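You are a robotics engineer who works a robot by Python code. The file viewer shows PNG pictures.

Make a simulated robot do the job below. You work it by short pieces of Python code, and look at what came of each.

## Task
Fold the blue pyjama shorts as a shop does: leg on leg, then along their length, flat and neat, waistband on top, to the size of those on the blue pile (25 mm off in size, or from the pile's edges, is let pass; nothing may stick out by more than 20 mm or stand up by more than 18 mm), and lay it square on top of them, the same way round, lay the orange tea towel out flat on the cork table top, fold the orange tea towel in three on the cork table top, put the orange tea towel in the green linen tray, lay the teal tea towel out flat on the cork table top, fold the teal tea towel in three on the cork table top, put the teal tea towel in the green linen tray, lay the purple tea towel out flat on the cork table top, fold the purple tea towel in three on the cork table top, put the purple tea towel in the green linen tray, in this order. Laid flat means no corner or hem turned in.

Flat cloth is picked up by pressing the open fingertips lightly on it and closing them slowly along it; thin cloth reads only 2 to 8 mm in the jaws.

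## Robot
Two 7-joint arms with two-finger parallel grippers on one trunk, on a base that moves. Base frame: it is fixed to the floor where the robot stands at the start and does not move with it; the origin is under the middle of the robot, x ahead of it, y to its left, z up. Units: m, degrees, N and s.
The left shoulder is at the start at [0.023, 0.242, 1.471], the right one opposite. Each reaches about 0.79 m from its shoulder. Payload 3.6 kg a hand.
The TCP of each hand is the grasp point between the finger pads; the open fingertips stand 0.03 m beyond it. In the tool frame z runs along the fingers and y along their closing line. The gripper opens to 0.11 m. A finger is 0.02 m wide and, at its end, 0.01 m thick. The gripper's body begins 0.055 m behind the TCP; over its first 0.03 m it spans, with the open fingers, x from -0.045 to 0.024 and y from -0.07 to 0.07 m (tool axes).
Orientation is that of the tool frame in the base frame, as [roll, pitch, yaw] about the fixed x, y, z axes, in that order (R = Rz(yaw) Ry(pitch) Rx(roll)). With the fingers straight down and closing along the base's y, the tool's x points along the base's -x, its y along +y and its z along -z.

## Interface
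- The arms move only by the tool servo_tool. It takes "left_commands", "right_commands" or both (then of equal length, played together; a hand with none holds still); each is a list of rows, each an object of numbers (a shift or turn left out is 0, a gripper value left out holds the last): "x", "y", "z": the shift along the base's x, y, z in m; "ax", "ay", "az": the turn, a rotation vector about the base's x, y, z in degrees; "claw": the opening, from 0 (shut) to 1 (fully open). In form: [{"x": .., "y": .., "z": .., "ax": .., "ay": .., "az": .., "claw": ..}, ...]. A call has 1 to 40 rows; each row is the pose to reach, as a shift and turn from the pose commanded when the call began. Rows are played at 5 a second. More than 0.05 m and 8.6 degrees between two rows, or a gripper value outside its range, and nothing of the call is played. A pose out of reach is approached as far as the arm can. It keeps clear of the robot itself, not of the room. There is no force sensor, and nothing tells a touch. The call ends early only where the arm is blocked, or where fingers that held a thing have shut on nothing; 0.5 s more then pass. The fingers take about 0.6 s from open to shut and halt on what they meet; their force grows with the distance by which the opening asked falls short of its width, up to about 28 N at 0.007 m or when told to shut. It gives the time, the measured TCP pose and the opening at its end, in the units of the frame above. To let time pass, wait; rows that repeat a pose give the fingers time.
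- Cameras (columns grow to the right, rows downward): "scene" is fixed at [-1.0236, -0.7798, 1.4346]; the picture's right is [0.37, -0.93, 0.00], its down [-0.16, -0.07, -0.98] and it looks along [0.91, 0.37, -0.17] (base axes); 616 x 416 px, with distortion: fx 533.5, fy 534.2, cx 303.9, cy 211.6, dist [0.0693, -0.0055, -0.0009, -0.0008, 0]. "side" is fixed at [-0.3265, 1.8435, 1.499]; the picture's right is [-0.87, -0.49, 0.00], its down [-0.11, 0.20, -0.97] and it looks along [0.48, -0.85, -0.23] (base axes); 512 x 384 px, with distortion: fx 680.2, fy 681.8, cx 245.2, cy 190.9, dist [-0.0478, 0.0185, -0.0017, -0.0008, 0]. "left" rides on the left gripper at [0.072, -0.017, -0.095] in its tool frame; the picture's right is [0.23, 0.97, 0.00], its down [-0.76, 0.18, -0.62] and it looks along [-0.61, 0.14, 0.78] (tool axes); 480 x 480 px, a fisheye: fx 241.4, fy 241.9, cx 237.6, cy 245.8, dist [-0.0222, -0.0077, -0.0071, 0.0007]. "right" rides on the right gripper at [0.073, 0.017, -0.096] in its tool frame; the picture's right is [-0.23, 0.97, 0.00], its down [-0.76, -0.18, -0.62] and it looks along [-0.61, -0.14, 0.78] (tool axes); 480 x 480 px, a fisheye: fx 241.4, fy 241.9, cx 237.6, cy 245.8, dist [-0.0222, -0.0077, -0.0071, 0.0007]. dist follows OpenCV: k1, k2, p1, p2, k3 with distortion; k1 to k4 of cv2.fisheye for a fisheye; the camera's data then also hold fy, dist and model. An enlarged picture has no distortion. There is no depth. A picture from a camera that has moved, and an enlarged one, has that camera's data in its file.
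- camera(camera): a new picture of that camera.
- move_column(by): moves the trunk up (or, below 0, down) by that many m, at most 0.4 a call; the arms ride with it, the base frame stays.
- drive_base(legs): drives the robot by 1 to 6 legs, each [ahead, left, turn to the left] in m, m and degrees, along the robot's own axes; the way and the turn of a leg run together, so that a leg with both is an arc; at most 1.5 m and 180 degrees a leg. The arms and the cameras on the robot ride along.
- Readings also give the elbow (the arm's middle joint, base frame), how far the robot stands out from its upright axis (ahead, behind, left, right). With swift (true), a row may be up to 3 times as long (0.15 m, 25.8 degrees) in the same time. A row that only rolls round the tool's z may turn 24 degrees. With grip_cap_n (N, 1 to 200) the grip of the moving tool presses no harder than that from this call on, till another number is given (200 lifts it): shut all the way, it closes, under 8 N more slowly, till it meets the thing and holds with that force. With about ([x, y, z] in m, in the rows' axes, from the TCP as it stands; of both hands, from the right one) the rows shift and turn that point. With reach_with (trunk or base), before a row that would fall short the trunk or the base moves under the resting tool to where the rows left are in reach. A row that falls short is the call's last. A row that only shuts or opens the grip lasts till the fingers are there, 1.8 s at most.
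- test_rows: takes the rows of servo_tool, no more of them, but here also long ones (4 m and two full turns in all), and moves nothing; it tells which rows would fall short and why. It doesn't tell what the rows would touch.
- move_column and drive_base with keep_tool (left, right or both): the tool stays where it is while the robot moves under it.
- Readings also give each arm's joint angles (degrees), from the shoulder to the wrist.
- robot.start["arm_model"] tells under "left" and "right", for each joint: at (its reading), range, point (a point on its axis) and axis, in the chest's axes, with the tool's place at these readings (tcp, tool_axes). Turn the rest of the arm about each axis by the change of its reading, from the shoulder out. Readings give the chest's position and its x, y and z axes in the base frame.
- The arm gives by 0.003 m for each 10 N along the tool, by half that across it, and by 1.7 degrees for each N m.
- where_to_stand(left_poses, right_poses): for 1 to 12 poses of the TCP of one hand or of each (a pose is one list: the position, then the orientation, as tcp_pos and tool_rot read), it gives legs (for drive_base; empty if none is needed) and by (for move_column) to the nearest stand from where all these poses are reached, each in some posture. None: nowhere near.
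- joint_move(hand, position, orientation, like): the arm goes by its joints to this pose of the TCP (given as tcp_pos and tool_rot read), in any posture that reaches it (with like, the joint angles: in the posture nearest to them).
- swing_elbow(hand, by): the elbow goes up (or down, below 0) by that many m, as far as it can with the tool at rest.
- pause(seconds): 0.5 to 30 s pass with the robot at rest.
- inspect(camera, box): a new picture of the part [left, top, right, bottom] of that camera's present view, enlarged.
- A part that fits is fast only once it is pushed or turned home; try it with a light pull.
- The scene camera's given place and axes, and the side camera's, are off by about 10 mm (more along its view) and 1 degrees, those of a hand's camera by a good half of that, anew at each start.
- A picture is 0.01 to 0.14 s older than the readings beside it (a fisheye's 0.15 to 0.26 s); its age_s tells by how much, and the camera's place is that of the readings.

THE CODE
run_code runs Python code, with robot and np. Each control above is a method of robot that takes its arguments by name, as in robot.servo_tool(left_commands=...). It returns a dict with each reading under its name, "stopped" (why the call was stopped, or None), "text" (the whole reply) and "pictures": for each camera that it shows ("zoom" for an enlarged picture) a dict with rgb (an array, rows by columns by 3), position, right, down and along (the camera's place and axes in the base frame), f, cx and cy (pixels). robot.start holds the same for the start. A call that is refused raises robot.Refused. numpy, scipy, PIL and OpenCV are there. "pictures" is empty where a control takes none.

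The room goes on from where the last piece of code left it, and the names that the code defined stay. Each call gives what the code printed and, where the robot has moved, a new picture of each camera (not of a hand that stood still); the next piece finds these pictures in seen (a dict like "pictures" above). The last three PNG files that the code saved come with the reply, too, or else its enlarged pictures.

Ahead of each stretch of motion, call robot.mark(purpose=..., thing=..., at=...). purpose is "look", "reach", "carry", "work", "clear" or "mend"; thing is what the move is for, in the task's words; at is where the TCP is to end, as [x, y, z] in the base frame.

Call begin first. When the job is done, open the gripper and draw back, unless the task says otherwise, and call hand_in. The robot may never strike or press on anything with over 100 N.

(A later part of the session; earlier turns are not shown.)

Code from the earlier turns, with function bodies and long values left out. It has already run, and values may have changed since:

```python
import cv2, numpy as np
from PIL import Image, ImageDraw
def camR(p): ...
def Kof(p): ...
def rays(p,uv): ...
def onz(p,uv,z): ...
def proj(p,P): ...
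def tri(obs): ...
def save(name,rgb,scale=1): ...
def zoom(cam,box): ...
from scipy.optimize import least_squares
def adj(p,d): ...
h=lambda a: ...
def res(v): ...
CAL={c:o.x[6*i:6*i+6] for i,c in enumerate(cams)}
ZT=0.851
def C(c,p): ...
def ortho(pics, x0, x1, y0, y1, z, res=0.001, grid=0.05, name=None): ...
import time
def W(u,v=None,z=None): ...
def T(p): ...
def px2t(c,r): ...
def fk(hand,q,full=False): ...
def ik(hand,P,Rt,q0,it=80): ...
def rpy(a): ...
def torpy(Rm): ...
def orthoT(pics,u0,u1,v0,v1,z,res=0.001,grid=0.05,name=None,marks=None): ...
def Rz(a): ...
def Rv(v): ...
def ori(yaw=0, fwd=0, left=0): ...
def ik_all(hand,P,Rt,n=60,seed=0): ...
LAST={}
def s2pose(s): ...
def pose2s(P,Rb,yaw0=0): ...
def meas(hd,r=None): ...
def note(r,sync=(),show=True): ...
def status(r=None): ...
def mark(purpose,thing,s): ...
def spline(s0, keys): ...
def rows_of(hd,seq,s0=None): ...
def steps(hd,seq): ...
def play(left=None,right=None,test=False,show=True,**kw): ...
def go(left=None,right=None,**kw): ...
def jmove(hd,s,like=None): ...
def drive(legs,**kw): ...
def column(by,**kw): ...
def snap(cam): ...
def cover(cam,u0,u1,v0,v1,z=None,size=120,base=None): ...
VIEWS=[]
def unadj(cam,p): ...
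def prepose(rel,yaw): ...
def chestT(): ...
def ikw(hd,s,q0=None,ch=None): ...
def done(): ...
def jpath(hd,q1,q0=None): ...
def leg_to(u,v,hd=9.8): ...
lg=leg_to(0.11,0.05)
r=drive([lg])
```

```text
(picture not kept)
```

```python
OU=(0.30,0.96,-0.60,0.82); ORES=0.001
def px2uv(c,r,reg=OU,res=ORES): return np.stack([reg[1]-np.array(r)*res,reg[3]-np.array(c)*res],-1)
def corkmask(im):
    hsv=cv2.cvtColor(cv2.GaussianBlur(im,(0,0),2),cv2.COLOR_RGB2HSV)
    m=(hsv[...,0]>=10)&(hsv[...,0]<=22)&(hsv[...,1]>60)&(hsv[...,1]<165)&(hsv[...,2]>70)
    return m
def prep(cam,pics):
    im=orthoT([C(cam,p) for p in pics[1:]],*OU,ZT,ORES)
    m=corkmask(im); g=cv2.cvtColor(im,cv2.COLOR_RGB2GRAY).astype(np.float32)
    g=cv2.GaussianBlur(g,(0,0),1.2)-cv2.GaussianBlur(g,(0,0),6)
    # exclude the board and off-table parts
    rr,cc=np.mgrid[:im.shape[0],:im.shape[1]]; uv=px2uv(cc,rr)
    m&=(uv[...,0]>0.325)&(uv[...,0]<0.935)&(uv[...,1]>-0.57)&(uv[...,1]<0.8)&~((uv[...,0]<0.64)&(uv[...,1]<-0.12)&(uv[...,1]>-0.47))
    return im,g,m
def match(A,B,hw=18,sr=14,st=24,thr=0.6):
    ga,ma=A[1:];gb,mb=B[1:]; out=[]
    for r in range(hw+sr,ga.shape[0]-hw-sr,st):
        for c in range(hw+sr,ga.shape[1]-hw-sr,st):
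            if ma[r-hw:r+hw+1,c-hw:c+hw+1].mean()<0.97 or mb[r-hw:r+hw+1,c-hw:c+hw+1].mean()<0.9: continue
            S=cv2.matchTemplate(gb[r-hw-sr:r+hw+sr+1,c-hw-sr:c+hw+sr+1],ga[r-hw:r+hw+1,c-hw:c+hw+1],cv2.TM_CCOEFF_NORMED)
            i,j=np.unravel_index(S.argmax(),S.shape)
            if S[i,j]<thr or i in(0,2*sr) or j in(0,2*sr): continue
            di=0.5*(S[i-1,j]-S[i+1,j])/(S[i-1,j]-2*S[i,j]+S[i+1,j]); dj=0.5*(S[i,j-1]-S[i,j+1])/(S[i,j-1]-2*S[i,j]+S[i,j+1])
            out.append((c,r,c+j-sr+dj,r+i-sr+di))
    return np.array(out).reshape(-1,4)
def camrays(cam,p,uvT):
    q=C(cam,p); d=W(np.c_[uvT,np.full(len(uvT),ZT)])-q['position']; d=d@camR(q); return d/np.linalg.norm(d,axis=1)[:,None]
PRE=[prep(c,p) for c,p in VIEWS]
PAIRS=[]
for a in range(len(VIEWS)):
    for b in range(a+1,len(VIEWS)):
        M=match(PRE[a],PRE[b])
        if len(M)>=4:
            print(a,b,len(M),np.round(np.median(M[:,2:]-M[:,:2],0),1))
            PAIRS.append((a,b,camrays(VIEWS[a][0],VIEWS[a][1][0],px2uv(M[:,0],M[:,1])),camrays(VIEWS[b][0],VIEWS[b][1][0],px2uv(M[:,2],M[:,3]))))
def solve(PAIRS,nv):
    def hit(v,k,d):
        cam,pics=VIEWS[k]; q=adj(adj(pics[0],v[0:6] if cam=='left' else v[6:12]),v[13+6*k:19+6*k]); D=d@camR(q).T
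        return (q['position']+D*((v[12]-q['position'][2])/D[:,2])[:,None])[:,:2]
    def res(v):
        r=[((hit(v,a,da)-hit(v,b,db))/0.0007).ravel() for a,b,da,db in PAIRS]
        sm=np.r_[[0.004]*3,[np.radians(.5)]*3]; sp=np.r_[[0.0015]*3,[np.radians(.12)]*3]
        return np.concatenate(r+[v[:6]/sm,v[6:12]/sm,(v[13:].reshape(-1,6)/sp).ravel()])
    o=least_squares(res,np.r_[CAL['left'],CAL['right'],ZT,np.zeros(6*nv)],loss='soft_l1',x_scale=0.003)
    cov=np.linalg.inv(o.jac.T@o.jac)
    print('ZT',o.x[12],'+-',np.sqrt(cov[12,12]),'rms',np.sqrt(np.median(o.fun**2)))
    for i in(0,6): print(o.x[i:i+3],np.degrees(o.x[i+3:i+6]),np.sqrt(np.diag(cov))[i:i+3])
    pv=o.x[13:].reshape(-1,6); print(np.c_[pv[:,:3]*1000,np.degrees(pv[:,3:])].round(2))
    return o
oc=solve(PAIRS,len(VIEWS))
```

```text
0 1 233 [0.4 0.9]
0 2 262 [-0.2  0.5]
0 3 151 [-1.8  2.4]
0 4 54 [-10.2   6. ]
0 5 22 [-1.7  1.7]
0 6 162 [-2.8  1.6]
0 7 48 [-0.8  1.8]
1 2 216 [-0.6 -0.3]
1 3 130 [-2.4  2. ]
1 4 46 [-11.1   4.7]
1 5 22 [-1.8  1. ]
1 6 150 [-3.9  0.4]
1 7 34 [-0.6  1.8]
2 3 144 [-2.1  1.9]
2 4 55 [-10.    5.4]
2 5 22 [-1.6  0.8]
2 6 147 [-2.4  1.2]
2 7 41 [-0.5  1.6]
3 4 42 [-9.1  2.1]
3 5 22 [-0.2 -2. ]
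3 6 76 [ 1.5 -1.5]
3 7 33 [ 1.1 -1. ]
4 6 49 [ 8.1 -2.4]
4 7 6 [10.1 -4.4]
5 7 20 [1.3 1.2]
ZT 0.854672944758615 +- 0.005348176479592239 rms 0.16845351712805676
[ 0.0006 -0.0037 -0.0089] [-0.4052 -0.4691  0.3511] [0.0012 0.0034 0.0042]
[0.0026 0.0028 0.0044] [0.9974 0.469  0.2084] [0.0014 0.0034 0.0042]
[[-0.05 -1.68 -1.47  0.23  0.09  0.04]
 [ 0.18 -1.29  0.12  0.14 -0.11 -0.04]
 [ 0.18 -0.25  0.1   0.25  0.14  0.  ]
 [ 1.66  1.1   0.68  0.26 -0.17 -0.11]
 [-0.11  3.58  0.77 -0.86 -0.09  0.14]
 [ 0.1  -0.09 -1.47 -0.22  0.12  0.93]
 [ 0.06 -0.41 -0.26 -0.38 -0.27 -0.37]
 [-1.6   0.54  0.83 -0.08  0.47  0.01]]
at 12 s; pictures: none, as the robot has not moved
```

```python
def toolpts(hd,pts,r=None):
    r=r or LAST; return np.array(r[hd+'_tcp_pos'])+np.array(pts)@rpy(r[hd+'_tool_rot']).T
FZ={}
ims=[]
for hd,bxs in (('left',[[110,170,180,240],[295,205,365,275]]),('right',[[105,205,175,275],[305,165,375,235]])):
    row=[]
    for k,bx in enumerate(bxs):
        z=zoom(hd,bx); FZ[hd,k]=z; sy=-1 if k==0 else 1
        im=Image.fromarray(z['rgb']); d=ImageDraw.Draw(im)
        pts=[[sx*0.01,sy*y,zz] for sx in(-1,1) for y in(0.055,0.065) for zz in(0.03,)]
        for u in proj(z,toolpts(hd,pts)): d.ellipse([u[0]-2,u[1]-2,u[0]+2,u[1]+2],outline='red')
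        for u in proj(C(hd,z),toolpts(hd,pts)): d.ellipse([u[0]-2,u[1]-2,u[0]+2,u[1]+2],outline='yellow')
        row.append(np.array(im))
    ims.append(np.hstack(row))
save('a.png',np.clip((ims[0]/255.)**0.7*255,0,255),1.6); save('b.png',np.clip((ims[1]/255.)**0.7*255,0,255),1.6)
```

```text
at 12 s; pictures: a.png, b.png
```

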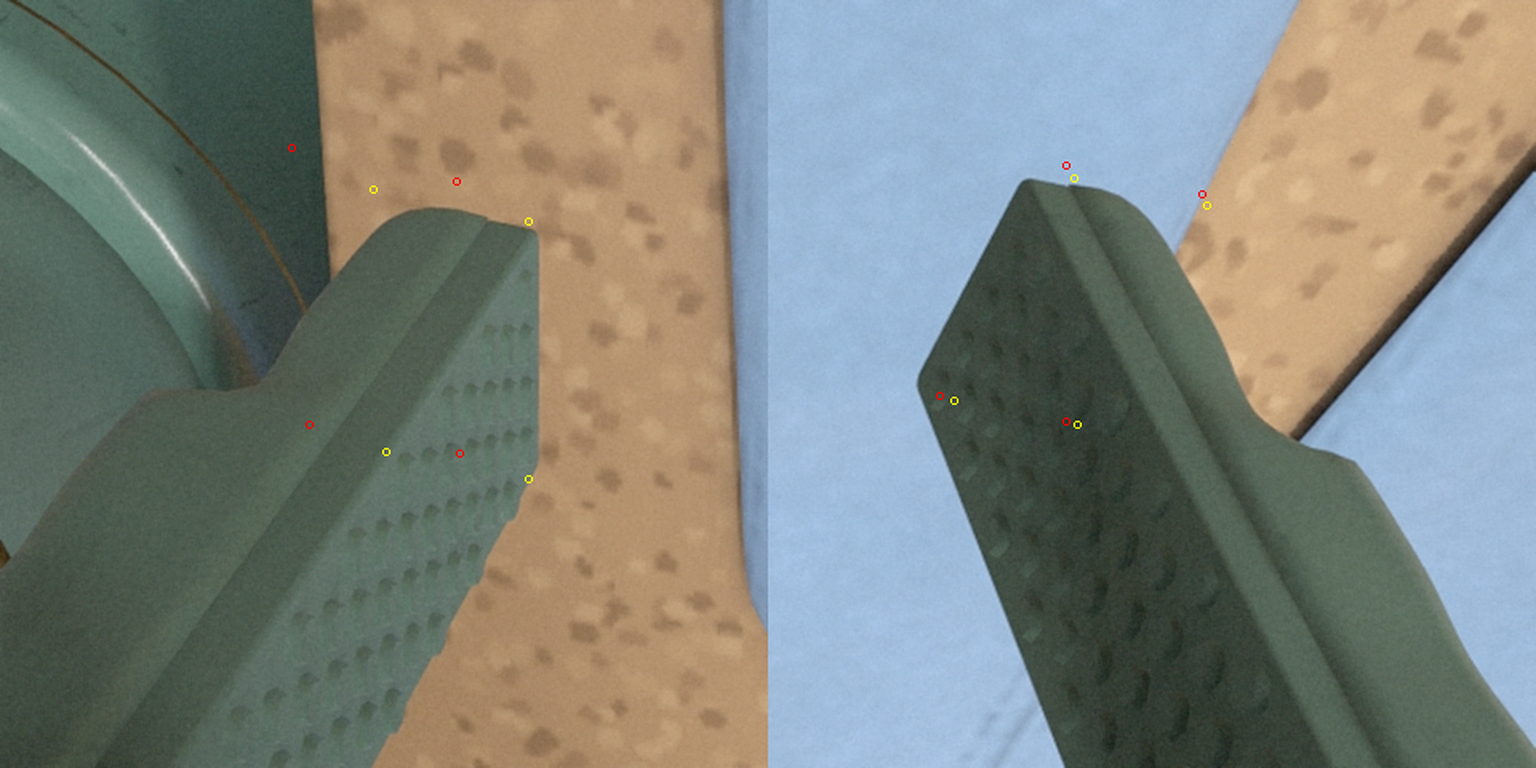

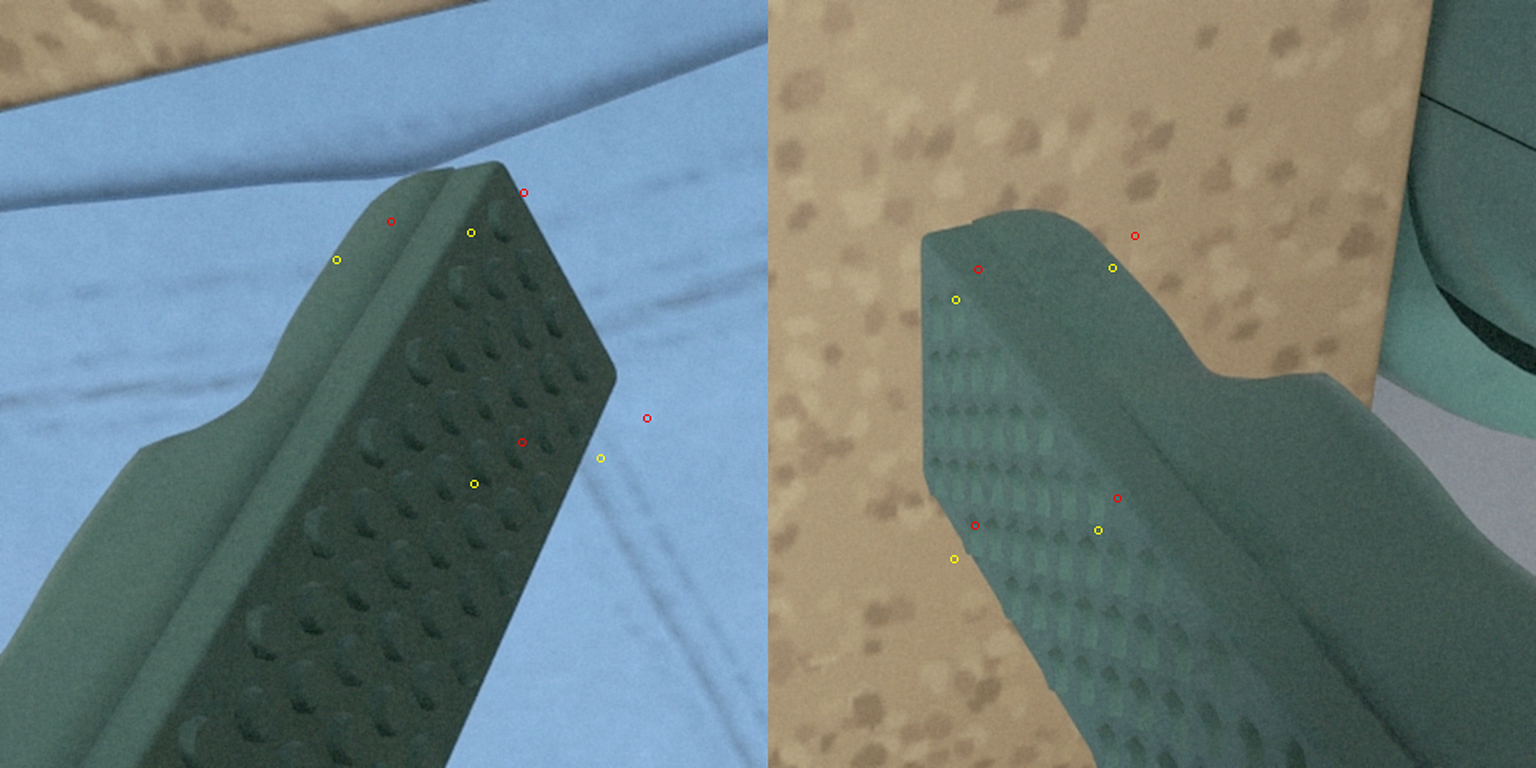

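```python
FOBS=[('left',0,(1,-1),(540,229)),('left',0,(-1,-1),(539,470)),('left',1,(1,1),(256,176)),('left',1,(-1,1),(147,385)),
      ('right',0,(1,-1),(502,159)),('right',0,(-1,-1),(619,377)),('right',1,(1,1),(152,235)),('right',1,(-1,1),(156,478))]
FR={k:(v.copy() if hasattr(v,'copy') else v) for k,v in LAST.items()}
def solve(PAIRS,nv):
    def hit(v,k,d):
        cam,pics=VIEWS[k]; q=adj(adj(pics[0],v[0:6] if cam=='left' else v[6:12]),v[14+6*k:20+6*k]); D=d@camR(q).T
        return (q['position']+D*((v[12]-q['position'][2])/D[:,2])[:,None])[:,:2]
    def res(v):
        r=[((hit(v,a,da)-hit(v,b,db))/0.0007).ravel() for a,b,da,db in PAIRS]
        for hd,k,(sx,sy),uv in FOBS:
            r.append((proj(adj(FZ[hd,k],v[0:6] if hd=='left' else v[6:12]),toolpts(hd,[[sx*v[13],sy*0.055,0.03]],FR))[0]-(np.array(uv)/1.6-0.2))/3)
        sm=np.r_[[0.004]*3,[np.radians(.6)]*3]; sp=np.r_[[0.002]*3,[np.radians(.4)]*3]
        return np.concatenate(r+[v[:6]/sm,v[6:12]/sm,(v[14:].reshape(-1,6)/sp).ravel()])
    o=least_squares(res,np.r_[CAL['left'],CAL['right'],ZT,0.0095,np.zeros(6*nv)],x_scale=0.003)
    cov=np.linalg.inv(o.jac.T@o.jac)
    print('ZT',o.x[12],'+-',np.sqrt(cov[12,12]),'w',o.x[13],'rms',np.sqrt(np.mean(o.fun**2)))
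    for i in(0,6): print(o.x[i:i+3],np.degrees(o.x[i+3:i+6]),np.sqrt(np.diag(cov))[i:i+3],np.degrees(np.sqrt(np.diag(cov))[i+3:i+6]))
    pv=o.x[14:].reshape(-1,6)
    print(np.array([np.r_[T(camR(VIEWS[k][1][0])@pv[k,:3])*1000,np.degrees(T(camR(VIEWS[k][1][0])@pv[k,3:]))] for k in range(nv)]).round(2))
    return o
oc=solve(PAIRS,len(VIEWS))
```

```text
ZT 0.8601200860857403 +- 0.001274096395250021 w 0.009651041729064247 rms 0.3831119342538354
[ 0.0001 -0.0005 -0.0118] [-0.4589 -0.5215  0.2458] [0.0006 0.0005 0.0005] [0.1762 0.1899 0.1373]
[ 0.0014  0.0055 -0.0021] [0.8635 0.4331 0.3607] [0.0006 0.0005 0.0004] [0.1839 0.1901 0.1374]
[[-3.27 -0.29  1.29  0.17  0.33 -0.1 ]
 [ 0.85  0.4  -2.24 -0.06  0.34  0.03]
 [-1.36  0.14  1.01  0.18  0.34 -0.04]
 [ 3.15  0.92 -1.15 -0.1   0.48  0.05]
 [ 0.41 -3.19  2.73 -0.81 -0.17 -0.3 ]
 [-0.42 -0.45 -0.84  0.55  0.67 -0.45]
 [ 0.29  0.54  1.03 -0.41  0.26 -0.03]
 [ 0.45  1.83 -1.77  0.06  0.33  0.36]]
at 12 s; pictures: none, as the robot has not moved
```

```python
CAL['left']=oc.x[0:6].copy(); CAL['right']=oc.x[6:12].copy(); ZT=0.860
_=orthoT([C('left',p) for p in VIEWS[6][1]],0.30,0.75,0.05,0.55,ZT,0.0006,0.05,'a.png')
_=orthoT([C('right',p) for p in VIEWS[7][1]],0.30,0.85,-0.35,0.15,ZT,0.0006,0.05,'b.png')
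```

```text
at 12 s; pictures: a.png, b.png
```

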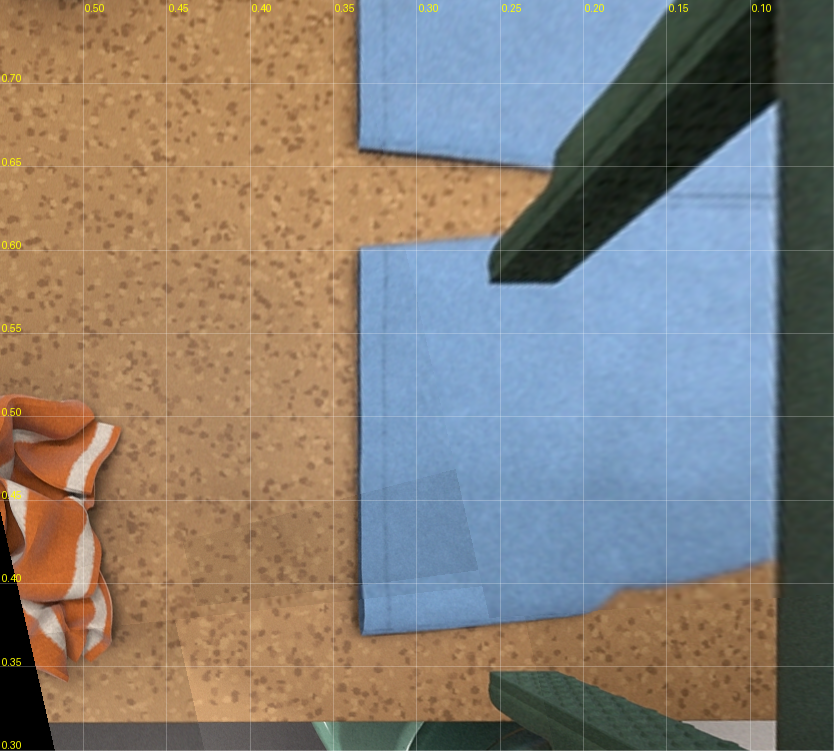

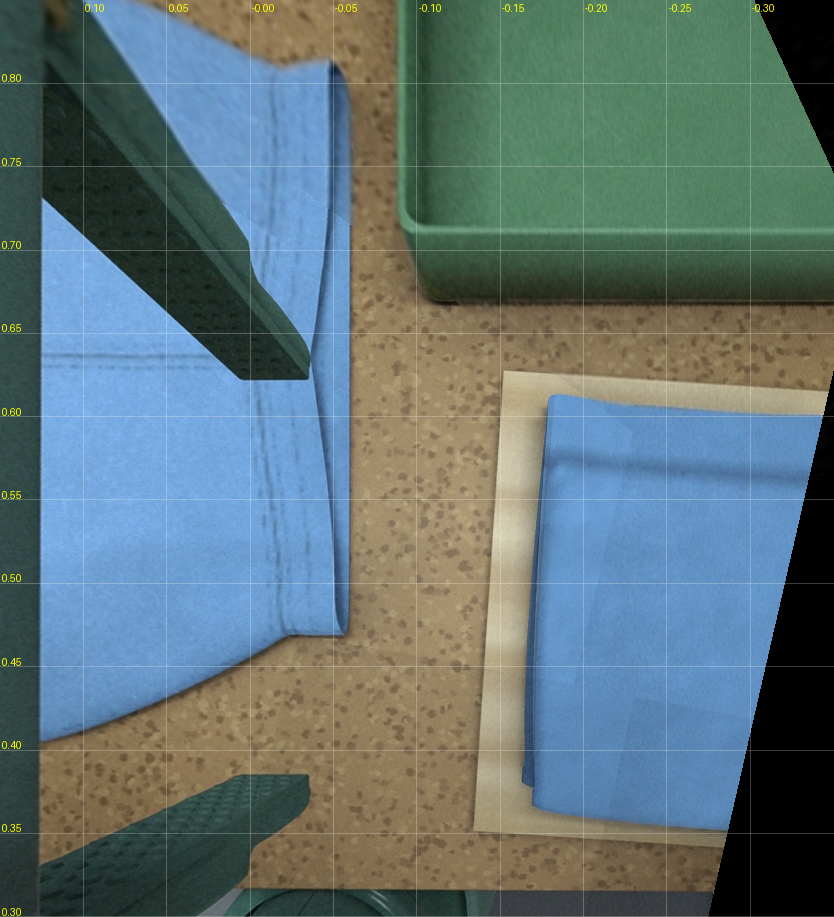

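```python
gL=np.array([0.383,0.316,0.862,-90,0,0,0.55]); gR=np.array([0.481,-0.036,0.862,90,0,0,0.55])
def up(s,dz=0,du=0,dv=0,claw=None,yaw=None,fwd=None,left=None):
    s=np.array(s,float).copy(); s[:3]+=[du,dv,dz]
    for i,x in((6,claw),(3,yaw),(4,fwd),(5,left)):
        if x is not None: s[i]=x
    return s
kL=[(6,up(gL,0.035)),(5,gL)]; kR=[(6,up(gR,0.035)),(5,gR)]
r=go(kL,kR,test=True)
mark('reach','blue pyjama shorts',gL)
t0=time.time(); r=go(kL,kR); print(time.time()-t0)
def tips(hd,name,box=None):
    z=zoom(hd,box or [140,130,340,330]); save(name,z['rgb'],1.6); return z
tips('left','a.png'); tips('right','b.png')
```

```text
left rows 11 max step [0.026 0.067]
right rows 11 max step [0.026 0.022]
every row is in reach
left rows 11 max step [0.026 0.067]
right rows 11 max step [0.026 0.022]
left tip [0.3834 0.3167 0.8623] ang [-89.9   0.1   0.2] gap 0.06 err [0.0004 0.0007 0.0003] q [ 53  66 -87 132  80 -91   8] elb [0.27 0.57 1.17]
right tip [ 0.4818 -0.0352  0.8661] ang [89.8  0.6 -0. ] gap 0.0596 err [0.0008 0.0008 0.0041] q [  76   28 -103  107   93  -89   21] elb [ 0.43 -0.31  1.17]
t 15.1 chest [0.133 0.055 1.271] base [0.0937, 0.0668, 9.9]
6.444325923919678
at 15 s; pictures: scene, right, left, side, a.png, b.png
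```

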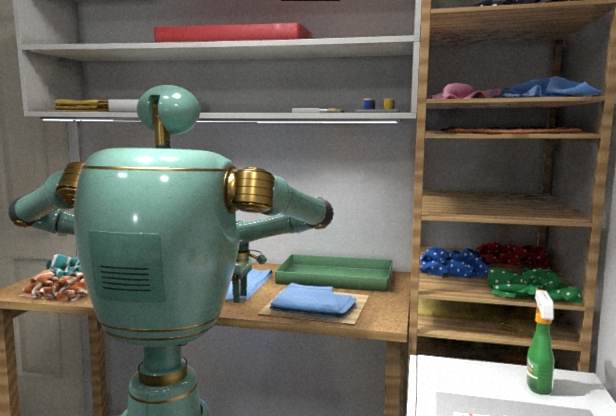

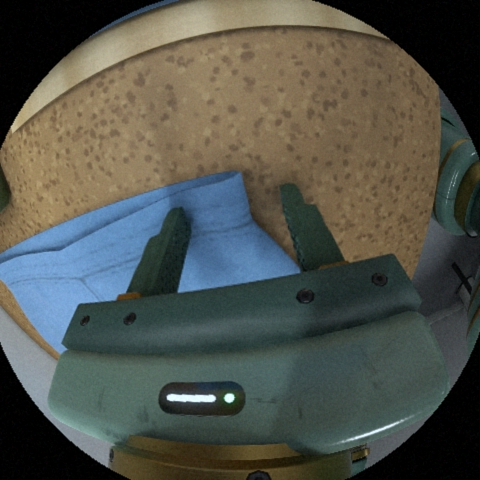

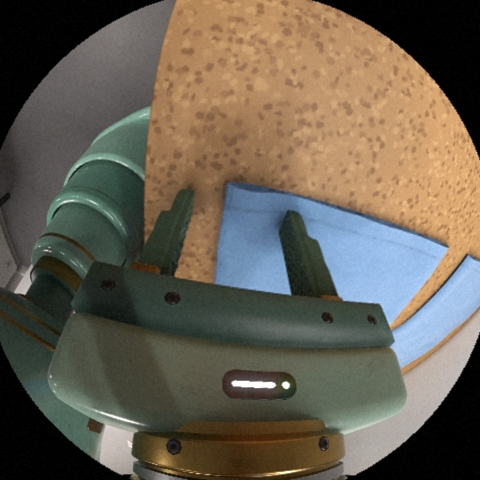

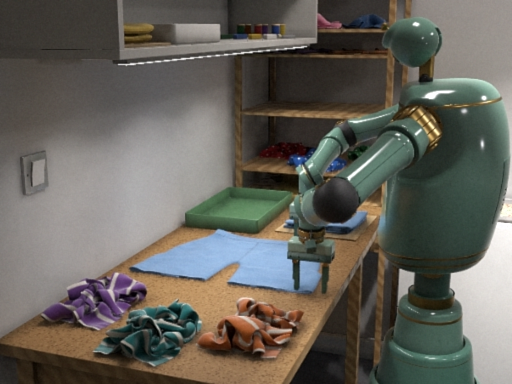

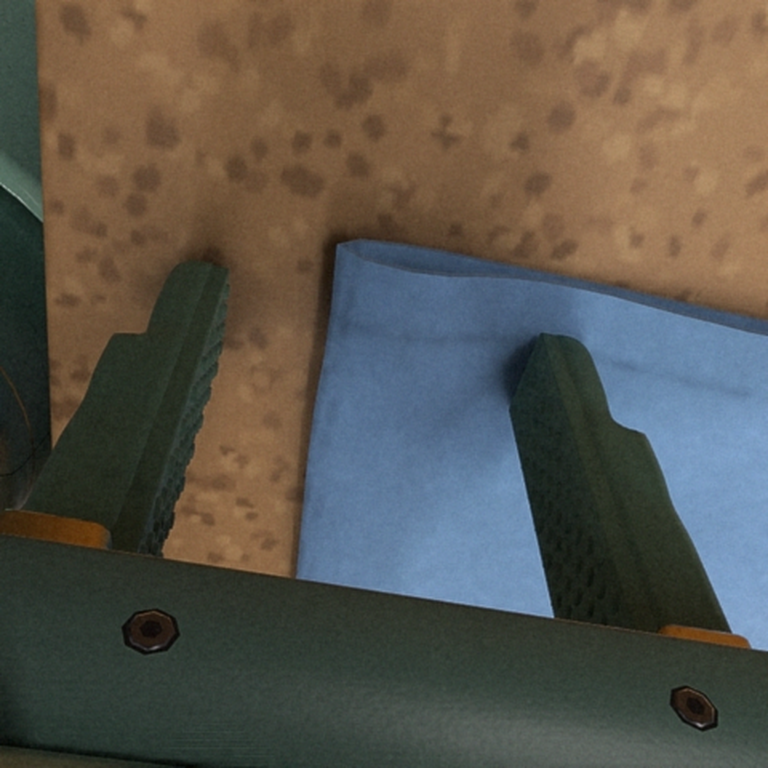

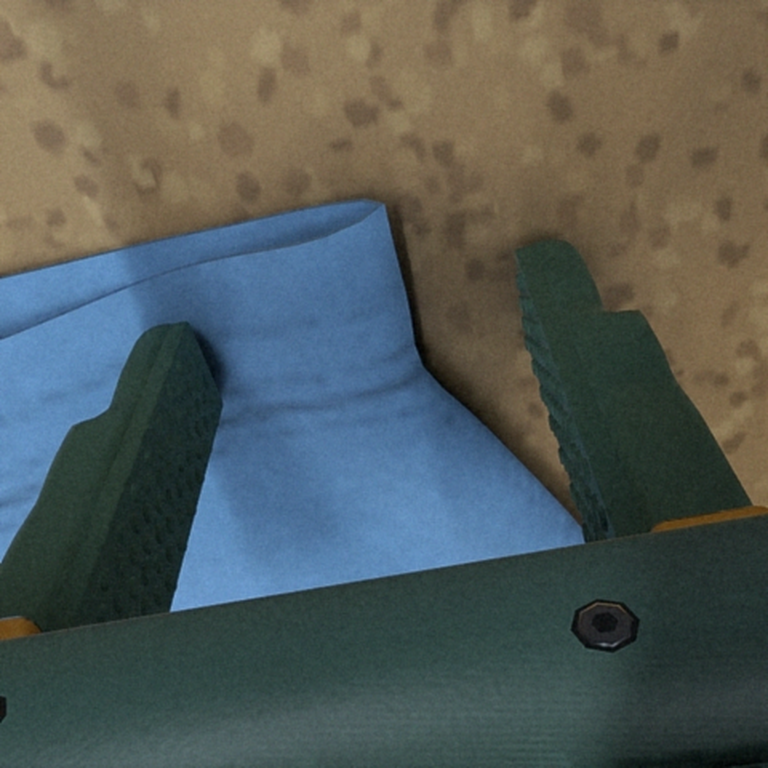

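```python
mark('work','blue pyjama shorts',gL)
r=go([(1,up(gL,-0.002)),(9,up(gL,-0.002,claw=0.0)),(1,up(gL,-0.002,claw=0.0))],[(1,up(gR,0.001)),(9,up(gR,0.0,claw=0.0)),(1,up(gR,0.0,claw=0.0))])
tips('left','a.png'); tips('right','b.png')
```

```text
left rows 11 max step [0.002 0.   ]
right rows 11 max step [0.001 0.   ]
left tip [0.3831 0.316  0.8623] ang [-90.2   0.4  -0.3] gap 0.0088 err [ 0.0001 -0.      0.0023] q [ 53  66 -87 132  79 -90   7] elb [0.27 0.57 1.17]
right tip [ 0.484  -0.0348  0.8662] ang [89.8  0.4 -0.1] gap 0.0076 err [0.003  0.0012 0.0042] q [  76   28 -103  106   93  -89   21] elb [ 0.43 -0.31  1.17]
t 28.2 chest [0.133 0.055 1.271] base [0.0938, 0.0668, 9.9]
at 28 s; pictures: scene, right, left, side, a.png, b.png
```

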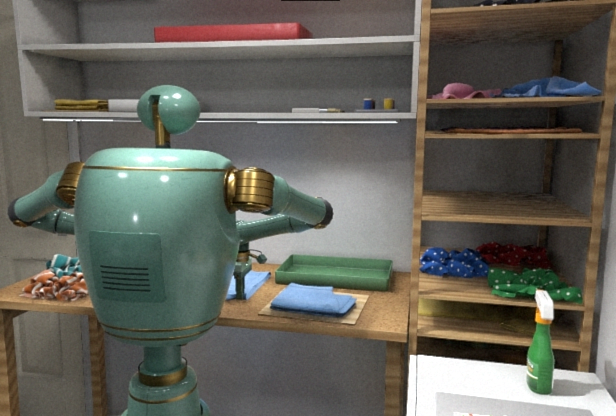

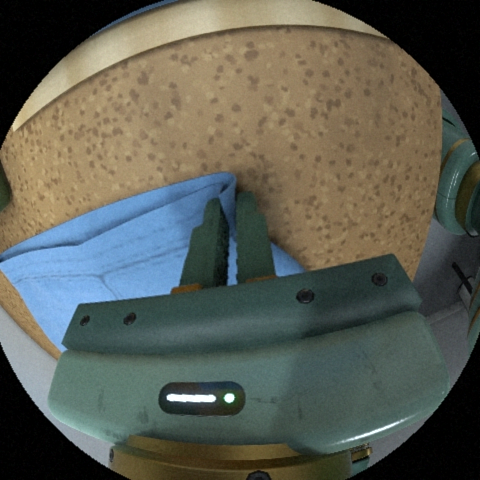

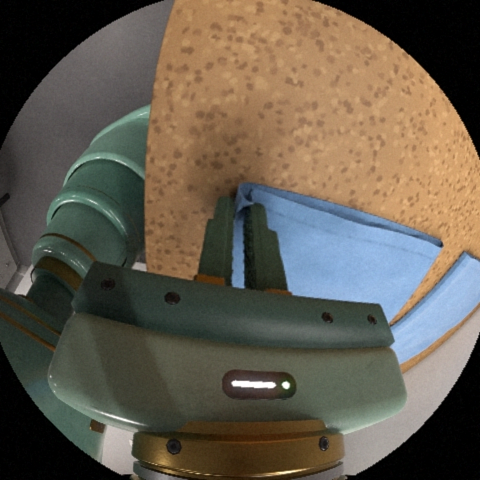

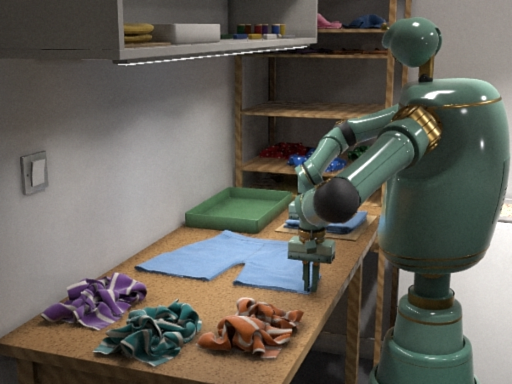

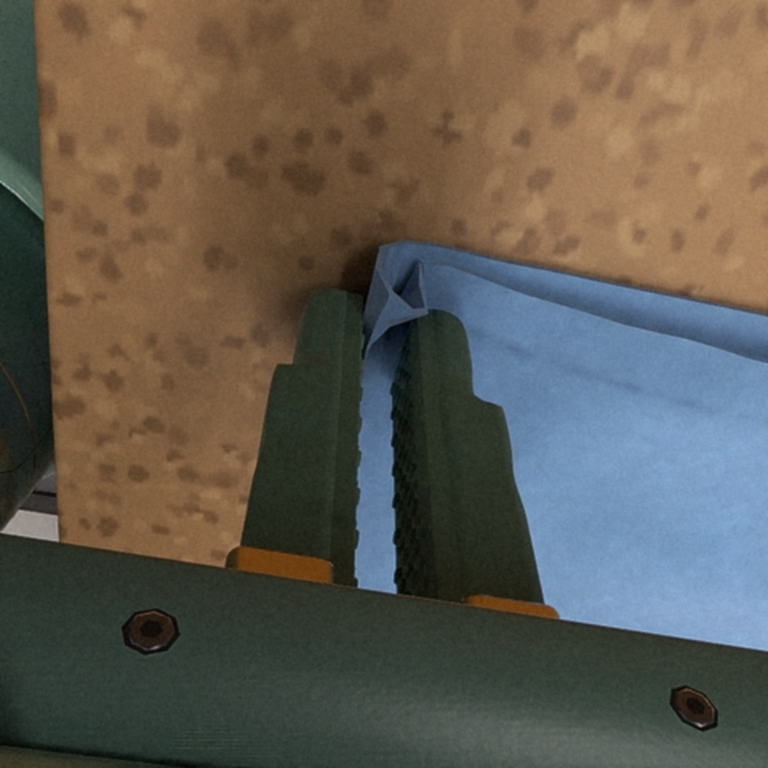

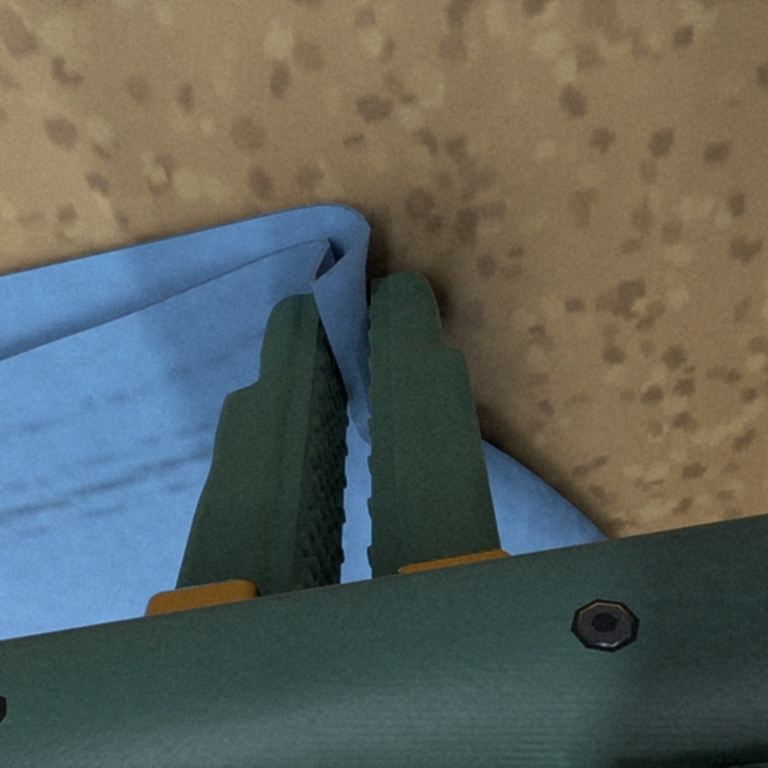

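```python
kL=[(4,np.array([0.380,0.315,0.93,-90,-3,0,0])),(9,np.array([0.392,0.313,1.07,-90,-12,0,0]))]
kR=[(4,np.array([0.468,-0.035,0.90,90,0,0,0])),(9,np.array([0.432,-0.034,0.97,90,0,0,0]))]
r=go(kL,kR,test=True)
if 'every row' in r['text']:
    mark('work','blue pyjama shorts',kL[-1][1])
    r=go(kL,kR)
    save('a.png',zoom('side',[120,130,380,325])['rgb'],2)
```

```text
left rows 13 max step [0.02  1.224]
right rows 13 max step [0.012 0.   ]
every row is in reach
left rows 13 max step [0.02  1.224]
right rows 13 max step [0.012 0.   ]
left tip [0.3933 0.3135 1.0697] ang [-90.  -11.8  -0.2] gap 0.0026 err [ 0.0013  0.0005 -0.0003] q [  90   66  -81  135  145 -122   22] elb [0.31 0.57 1.26]
right tip [ 0.4333 -0.0335  0.9699] ang [89.9 -0.  -0.1] gap 0.0032 err [ 0.0013  0.0005 -0.0001] q [  91   30 -102  125  108  -96   36] elb [ 0.44 -0.32  1.24]
t 31.4 chest [0.134 0.055 1.271] base [0.0938, 0.0668, 9.9]
at 31 s; pictures: scene, right, left, side, a.png
```

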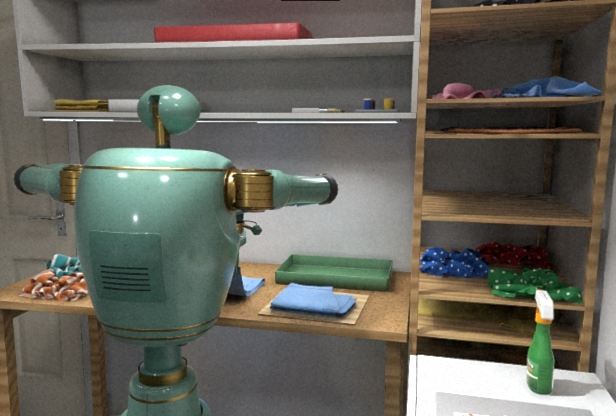

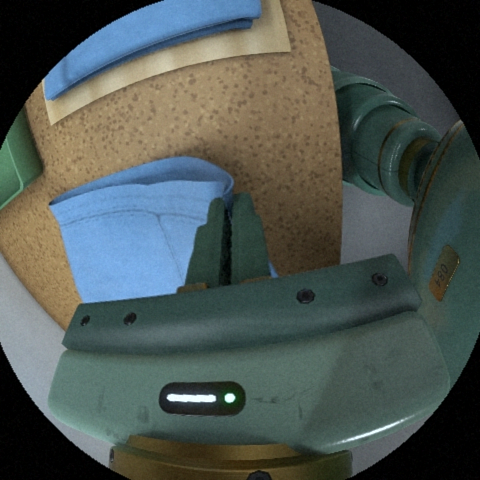

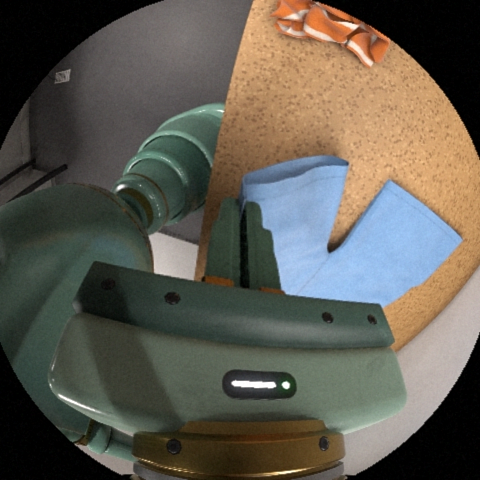

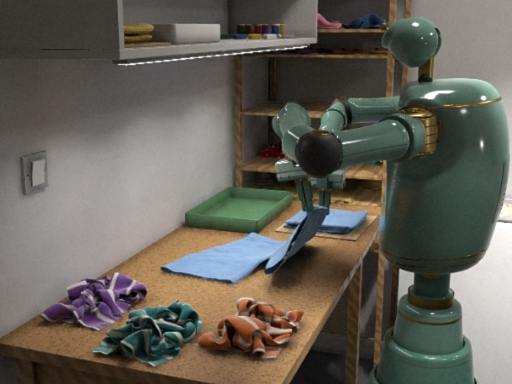

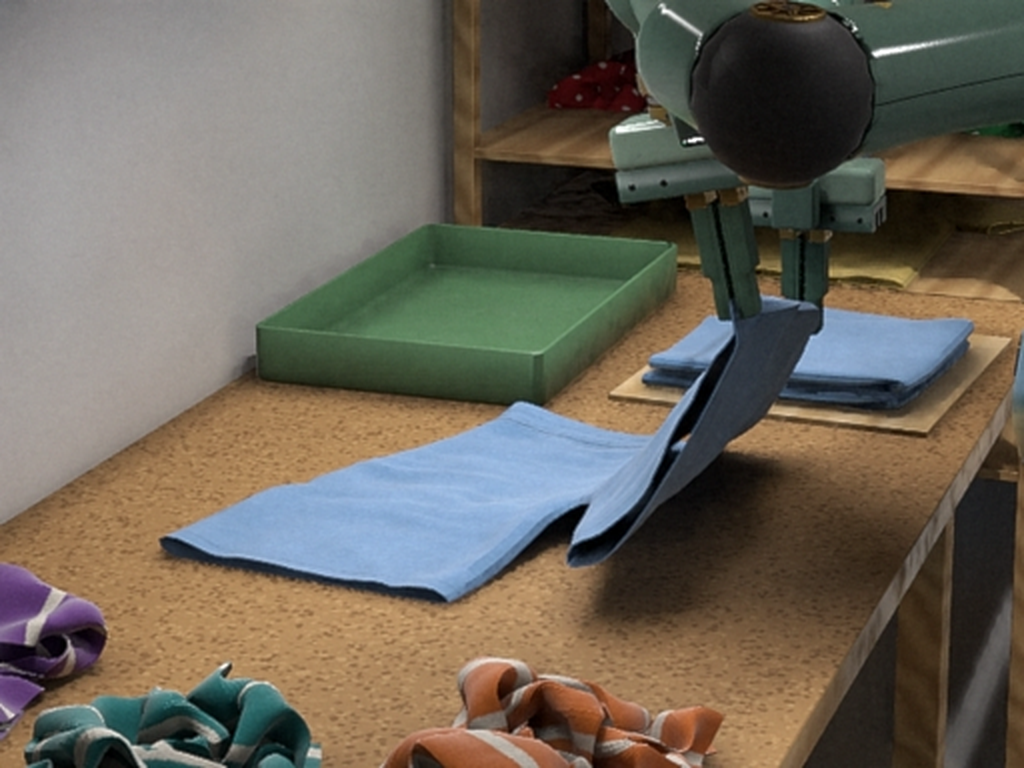

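```python
pl=cover('left',0.4,0.9,0.0,0.45,size=160); pr=cover('right',0.4,0.8,-0.15,0.1,size=160)
_=orthoT([C('left',p) for p in pl],0.35,0.90,0.0,0.5,ZT+0.003,0.0007,0.05,'a.png')
_=orthoT([C('right',p) for p in pr],0.35,0.80,-0.2,0.2,ZT+0.005,0.0007,0.05,'b.png')
```

```text
at 32 s; pictures: a.png, b.png
```

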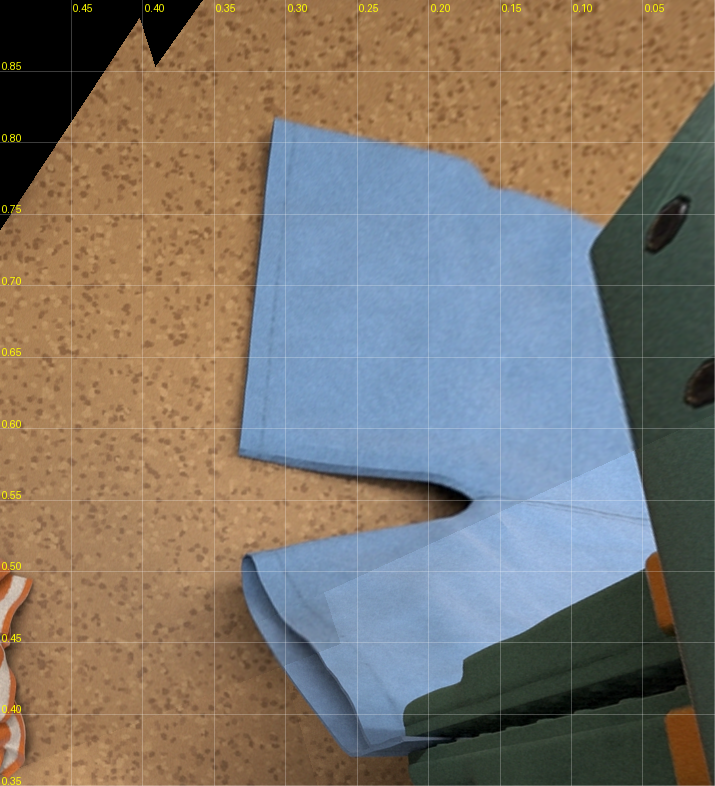

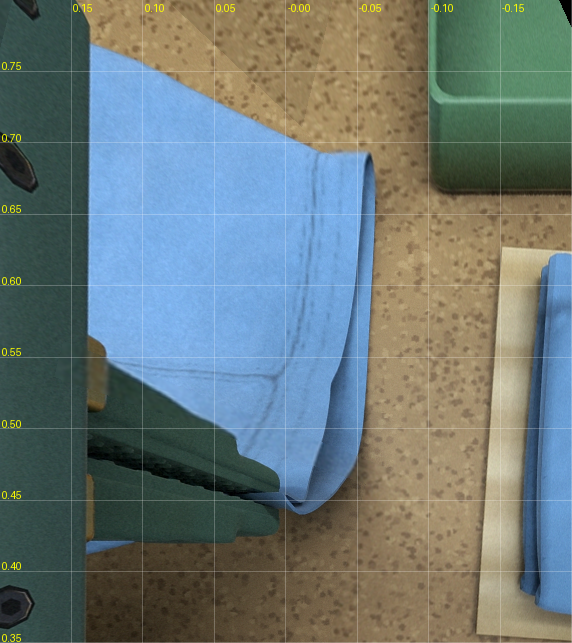

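```python
A=lambda *a:np.array(a,float)
kL=[(5,A(0.52,0.312,1.085,-90,-5,0,0)),(6,A(0.69,0.304,1.015,-92,6,0,0)),(7,A(0.787,0.298,0.885,-95,20,0,0))]
kR=[(5,A(0.51,-0.034,0.985,90,0,0,0)),(6,A(0.61,-0.037,0.955,89,0,0,0)),(7,A(0.666,-0.039,0.888,88,0,0,0))]
r=go(kL,kR,test=True)
if 'every row' in r['text']:
    mark('work','blue pyjama shorts',kL[-1][1])
    r=go(kL,kR)
    save('a.png',zoom('side',[120,160,340,325])['rgb'],2)
    tips('left','b.png',[110,90,350,330]); tips('right','c.png',[130,90,370,330])
```

```text
left rows 18 max step [0.033 2.507]
right rows 18 max step [0.019 0.219]
every row is in reach
left rows 18 max step [0.033 2.507]
right rows 18 max step [0.019 0.219]
left tip [0.7873 0.2993 0.8844] ang [-95.2  19.7   0. ] gap 0.0026 err [ 0.0003  0.0013 -0.0006] q [ 70  17 -66  37  77 -73 -55] elb [0.44 0.36 1.15]
right tip [ 0.6667 -0.0383  0.8878] ang [88.  -0.2 -0.1] gap 0.0032 err [ 0.0007  0.0007 -0.0002] q [ 78  11 -93  56 107 -91 -15] elb [ 0.45 -0.22  1.18]
t 35.8 chest [0.134 0.055 1.271] base [0.0938, 0.0668, 9.9]
at 36 s; pictures: scene, right, left, side, a.png, b.png, c.png
```

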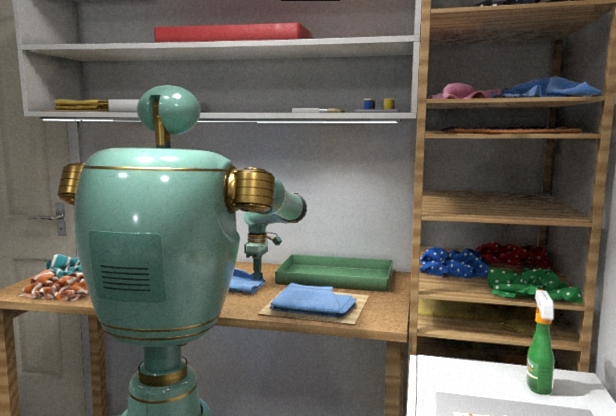

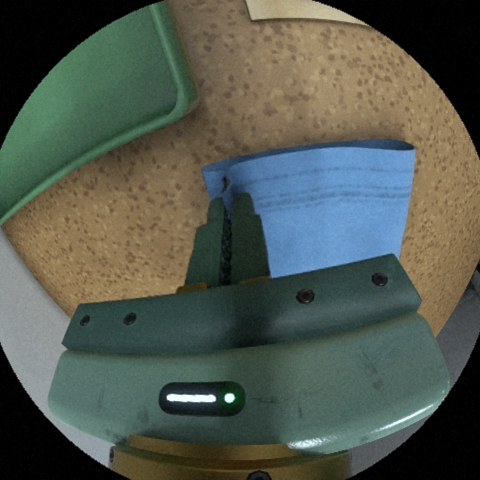

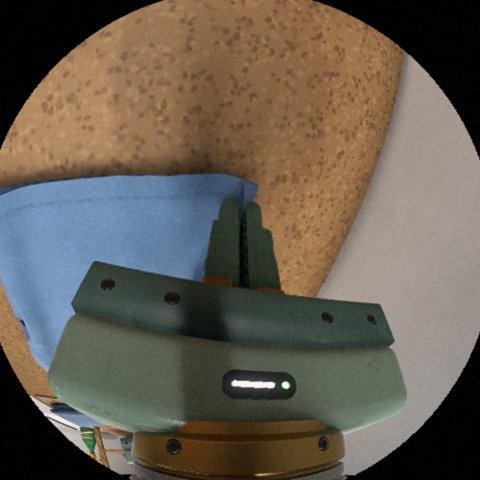

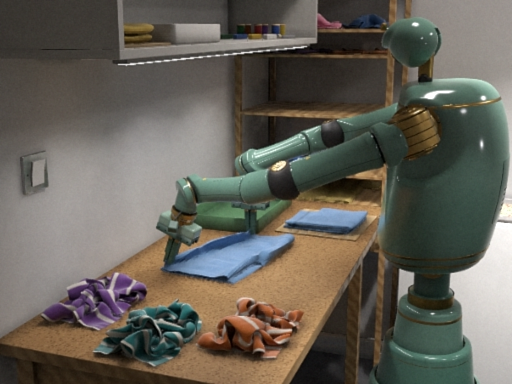

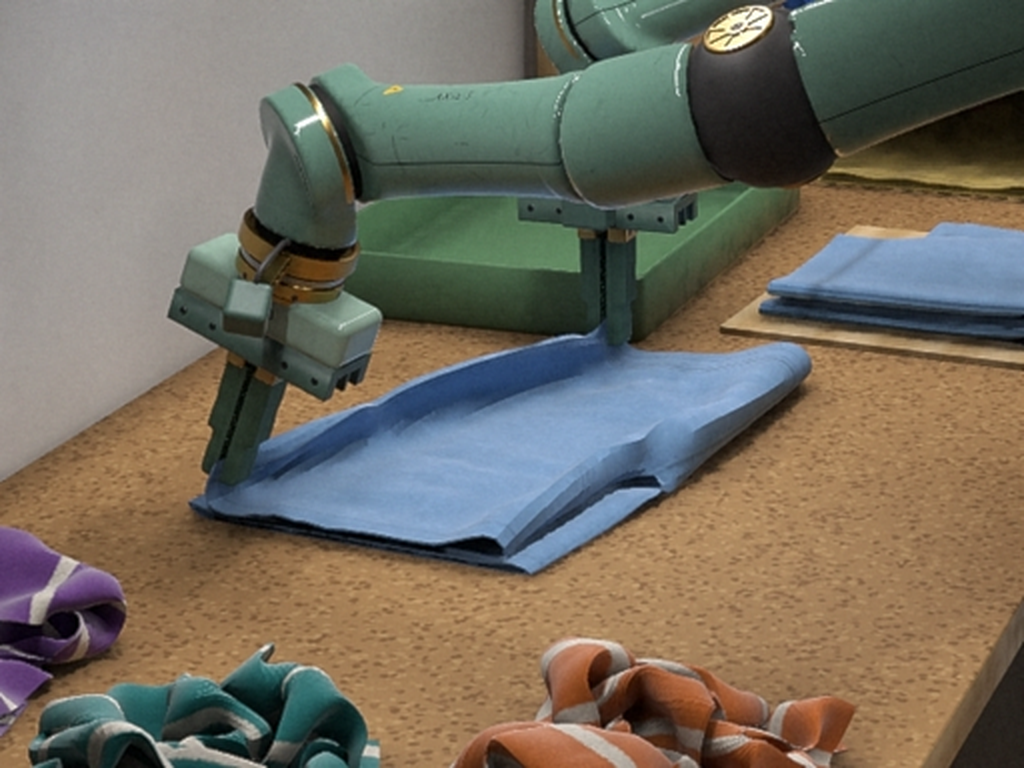

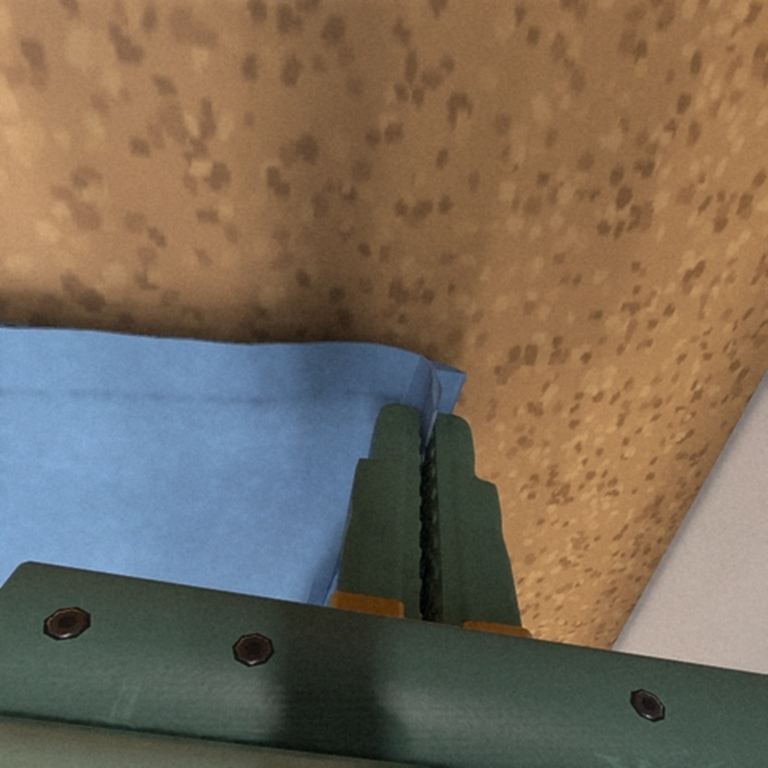

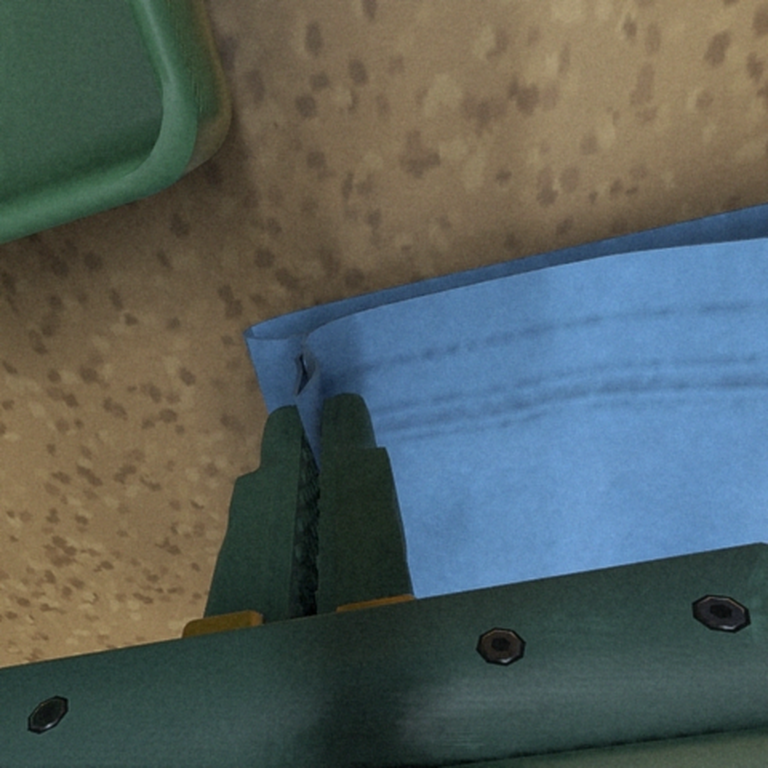

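```python
mark('clear','blue pyjama shorts',A(0.55,0.25,1.06))
kL=[(3,A(0.784,0.298,0.888,-95,20,0,0.45)),(4,A(0.775,0.298,0.95,-95,20,0,0.6)),(10,A(0.55,0.22,1.08,-90,5,-15,0.6))]
kR=[(3,A(0.668,-0.039,0.891,88,0,0,0.45)),(4,A(0.668,-0.039,0.945,92,0,0,0.6)),(10,A(0.635,-0.046,0.975,165,0,0,0.6))]
r=go(kL,kR,test=True)
if 'every row' in r['text']:
    r=go(kL,kR)
    save('a.png',zoom('side',[120,160,340,325])['rgb'],2)
    pl=cover('left',0.45,0.9,-0.1,0.4,size=160)
    _=orthoT([C('left',p) for p in pl],0.45,0.90,-0.15,0.4,ZT+0.008,0.0006,0.05,'b.png')
    tips('right','c.png',[130,60,370,300])
```

```text
left rows 17 max step [0.034 3.087]
right rows 17 max step [0.018 9.671]
every row is in reach
left rows 17 max step [0.034 3.087]
right rows 17 max step [0.018 9.671]
Traceback (most recent call last):
  File "code28", line 7, in <module>
    r=go(kL,kR)
  File "code11", line 59, in go
    return play(None if left is None else spline(ST['left'],left),None if right is None else spline(ST['right'],right),**kw)
  File "code11", line 51, in play
    r=robot.servo_tool(**{k+'_commands':rows_of(k,v[i:i+40]) for k,v in seqs.items()},**kw)
Refused: row 11 steps farther than a row can; nothing moved
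at 36 s; pictures: scene, side
```

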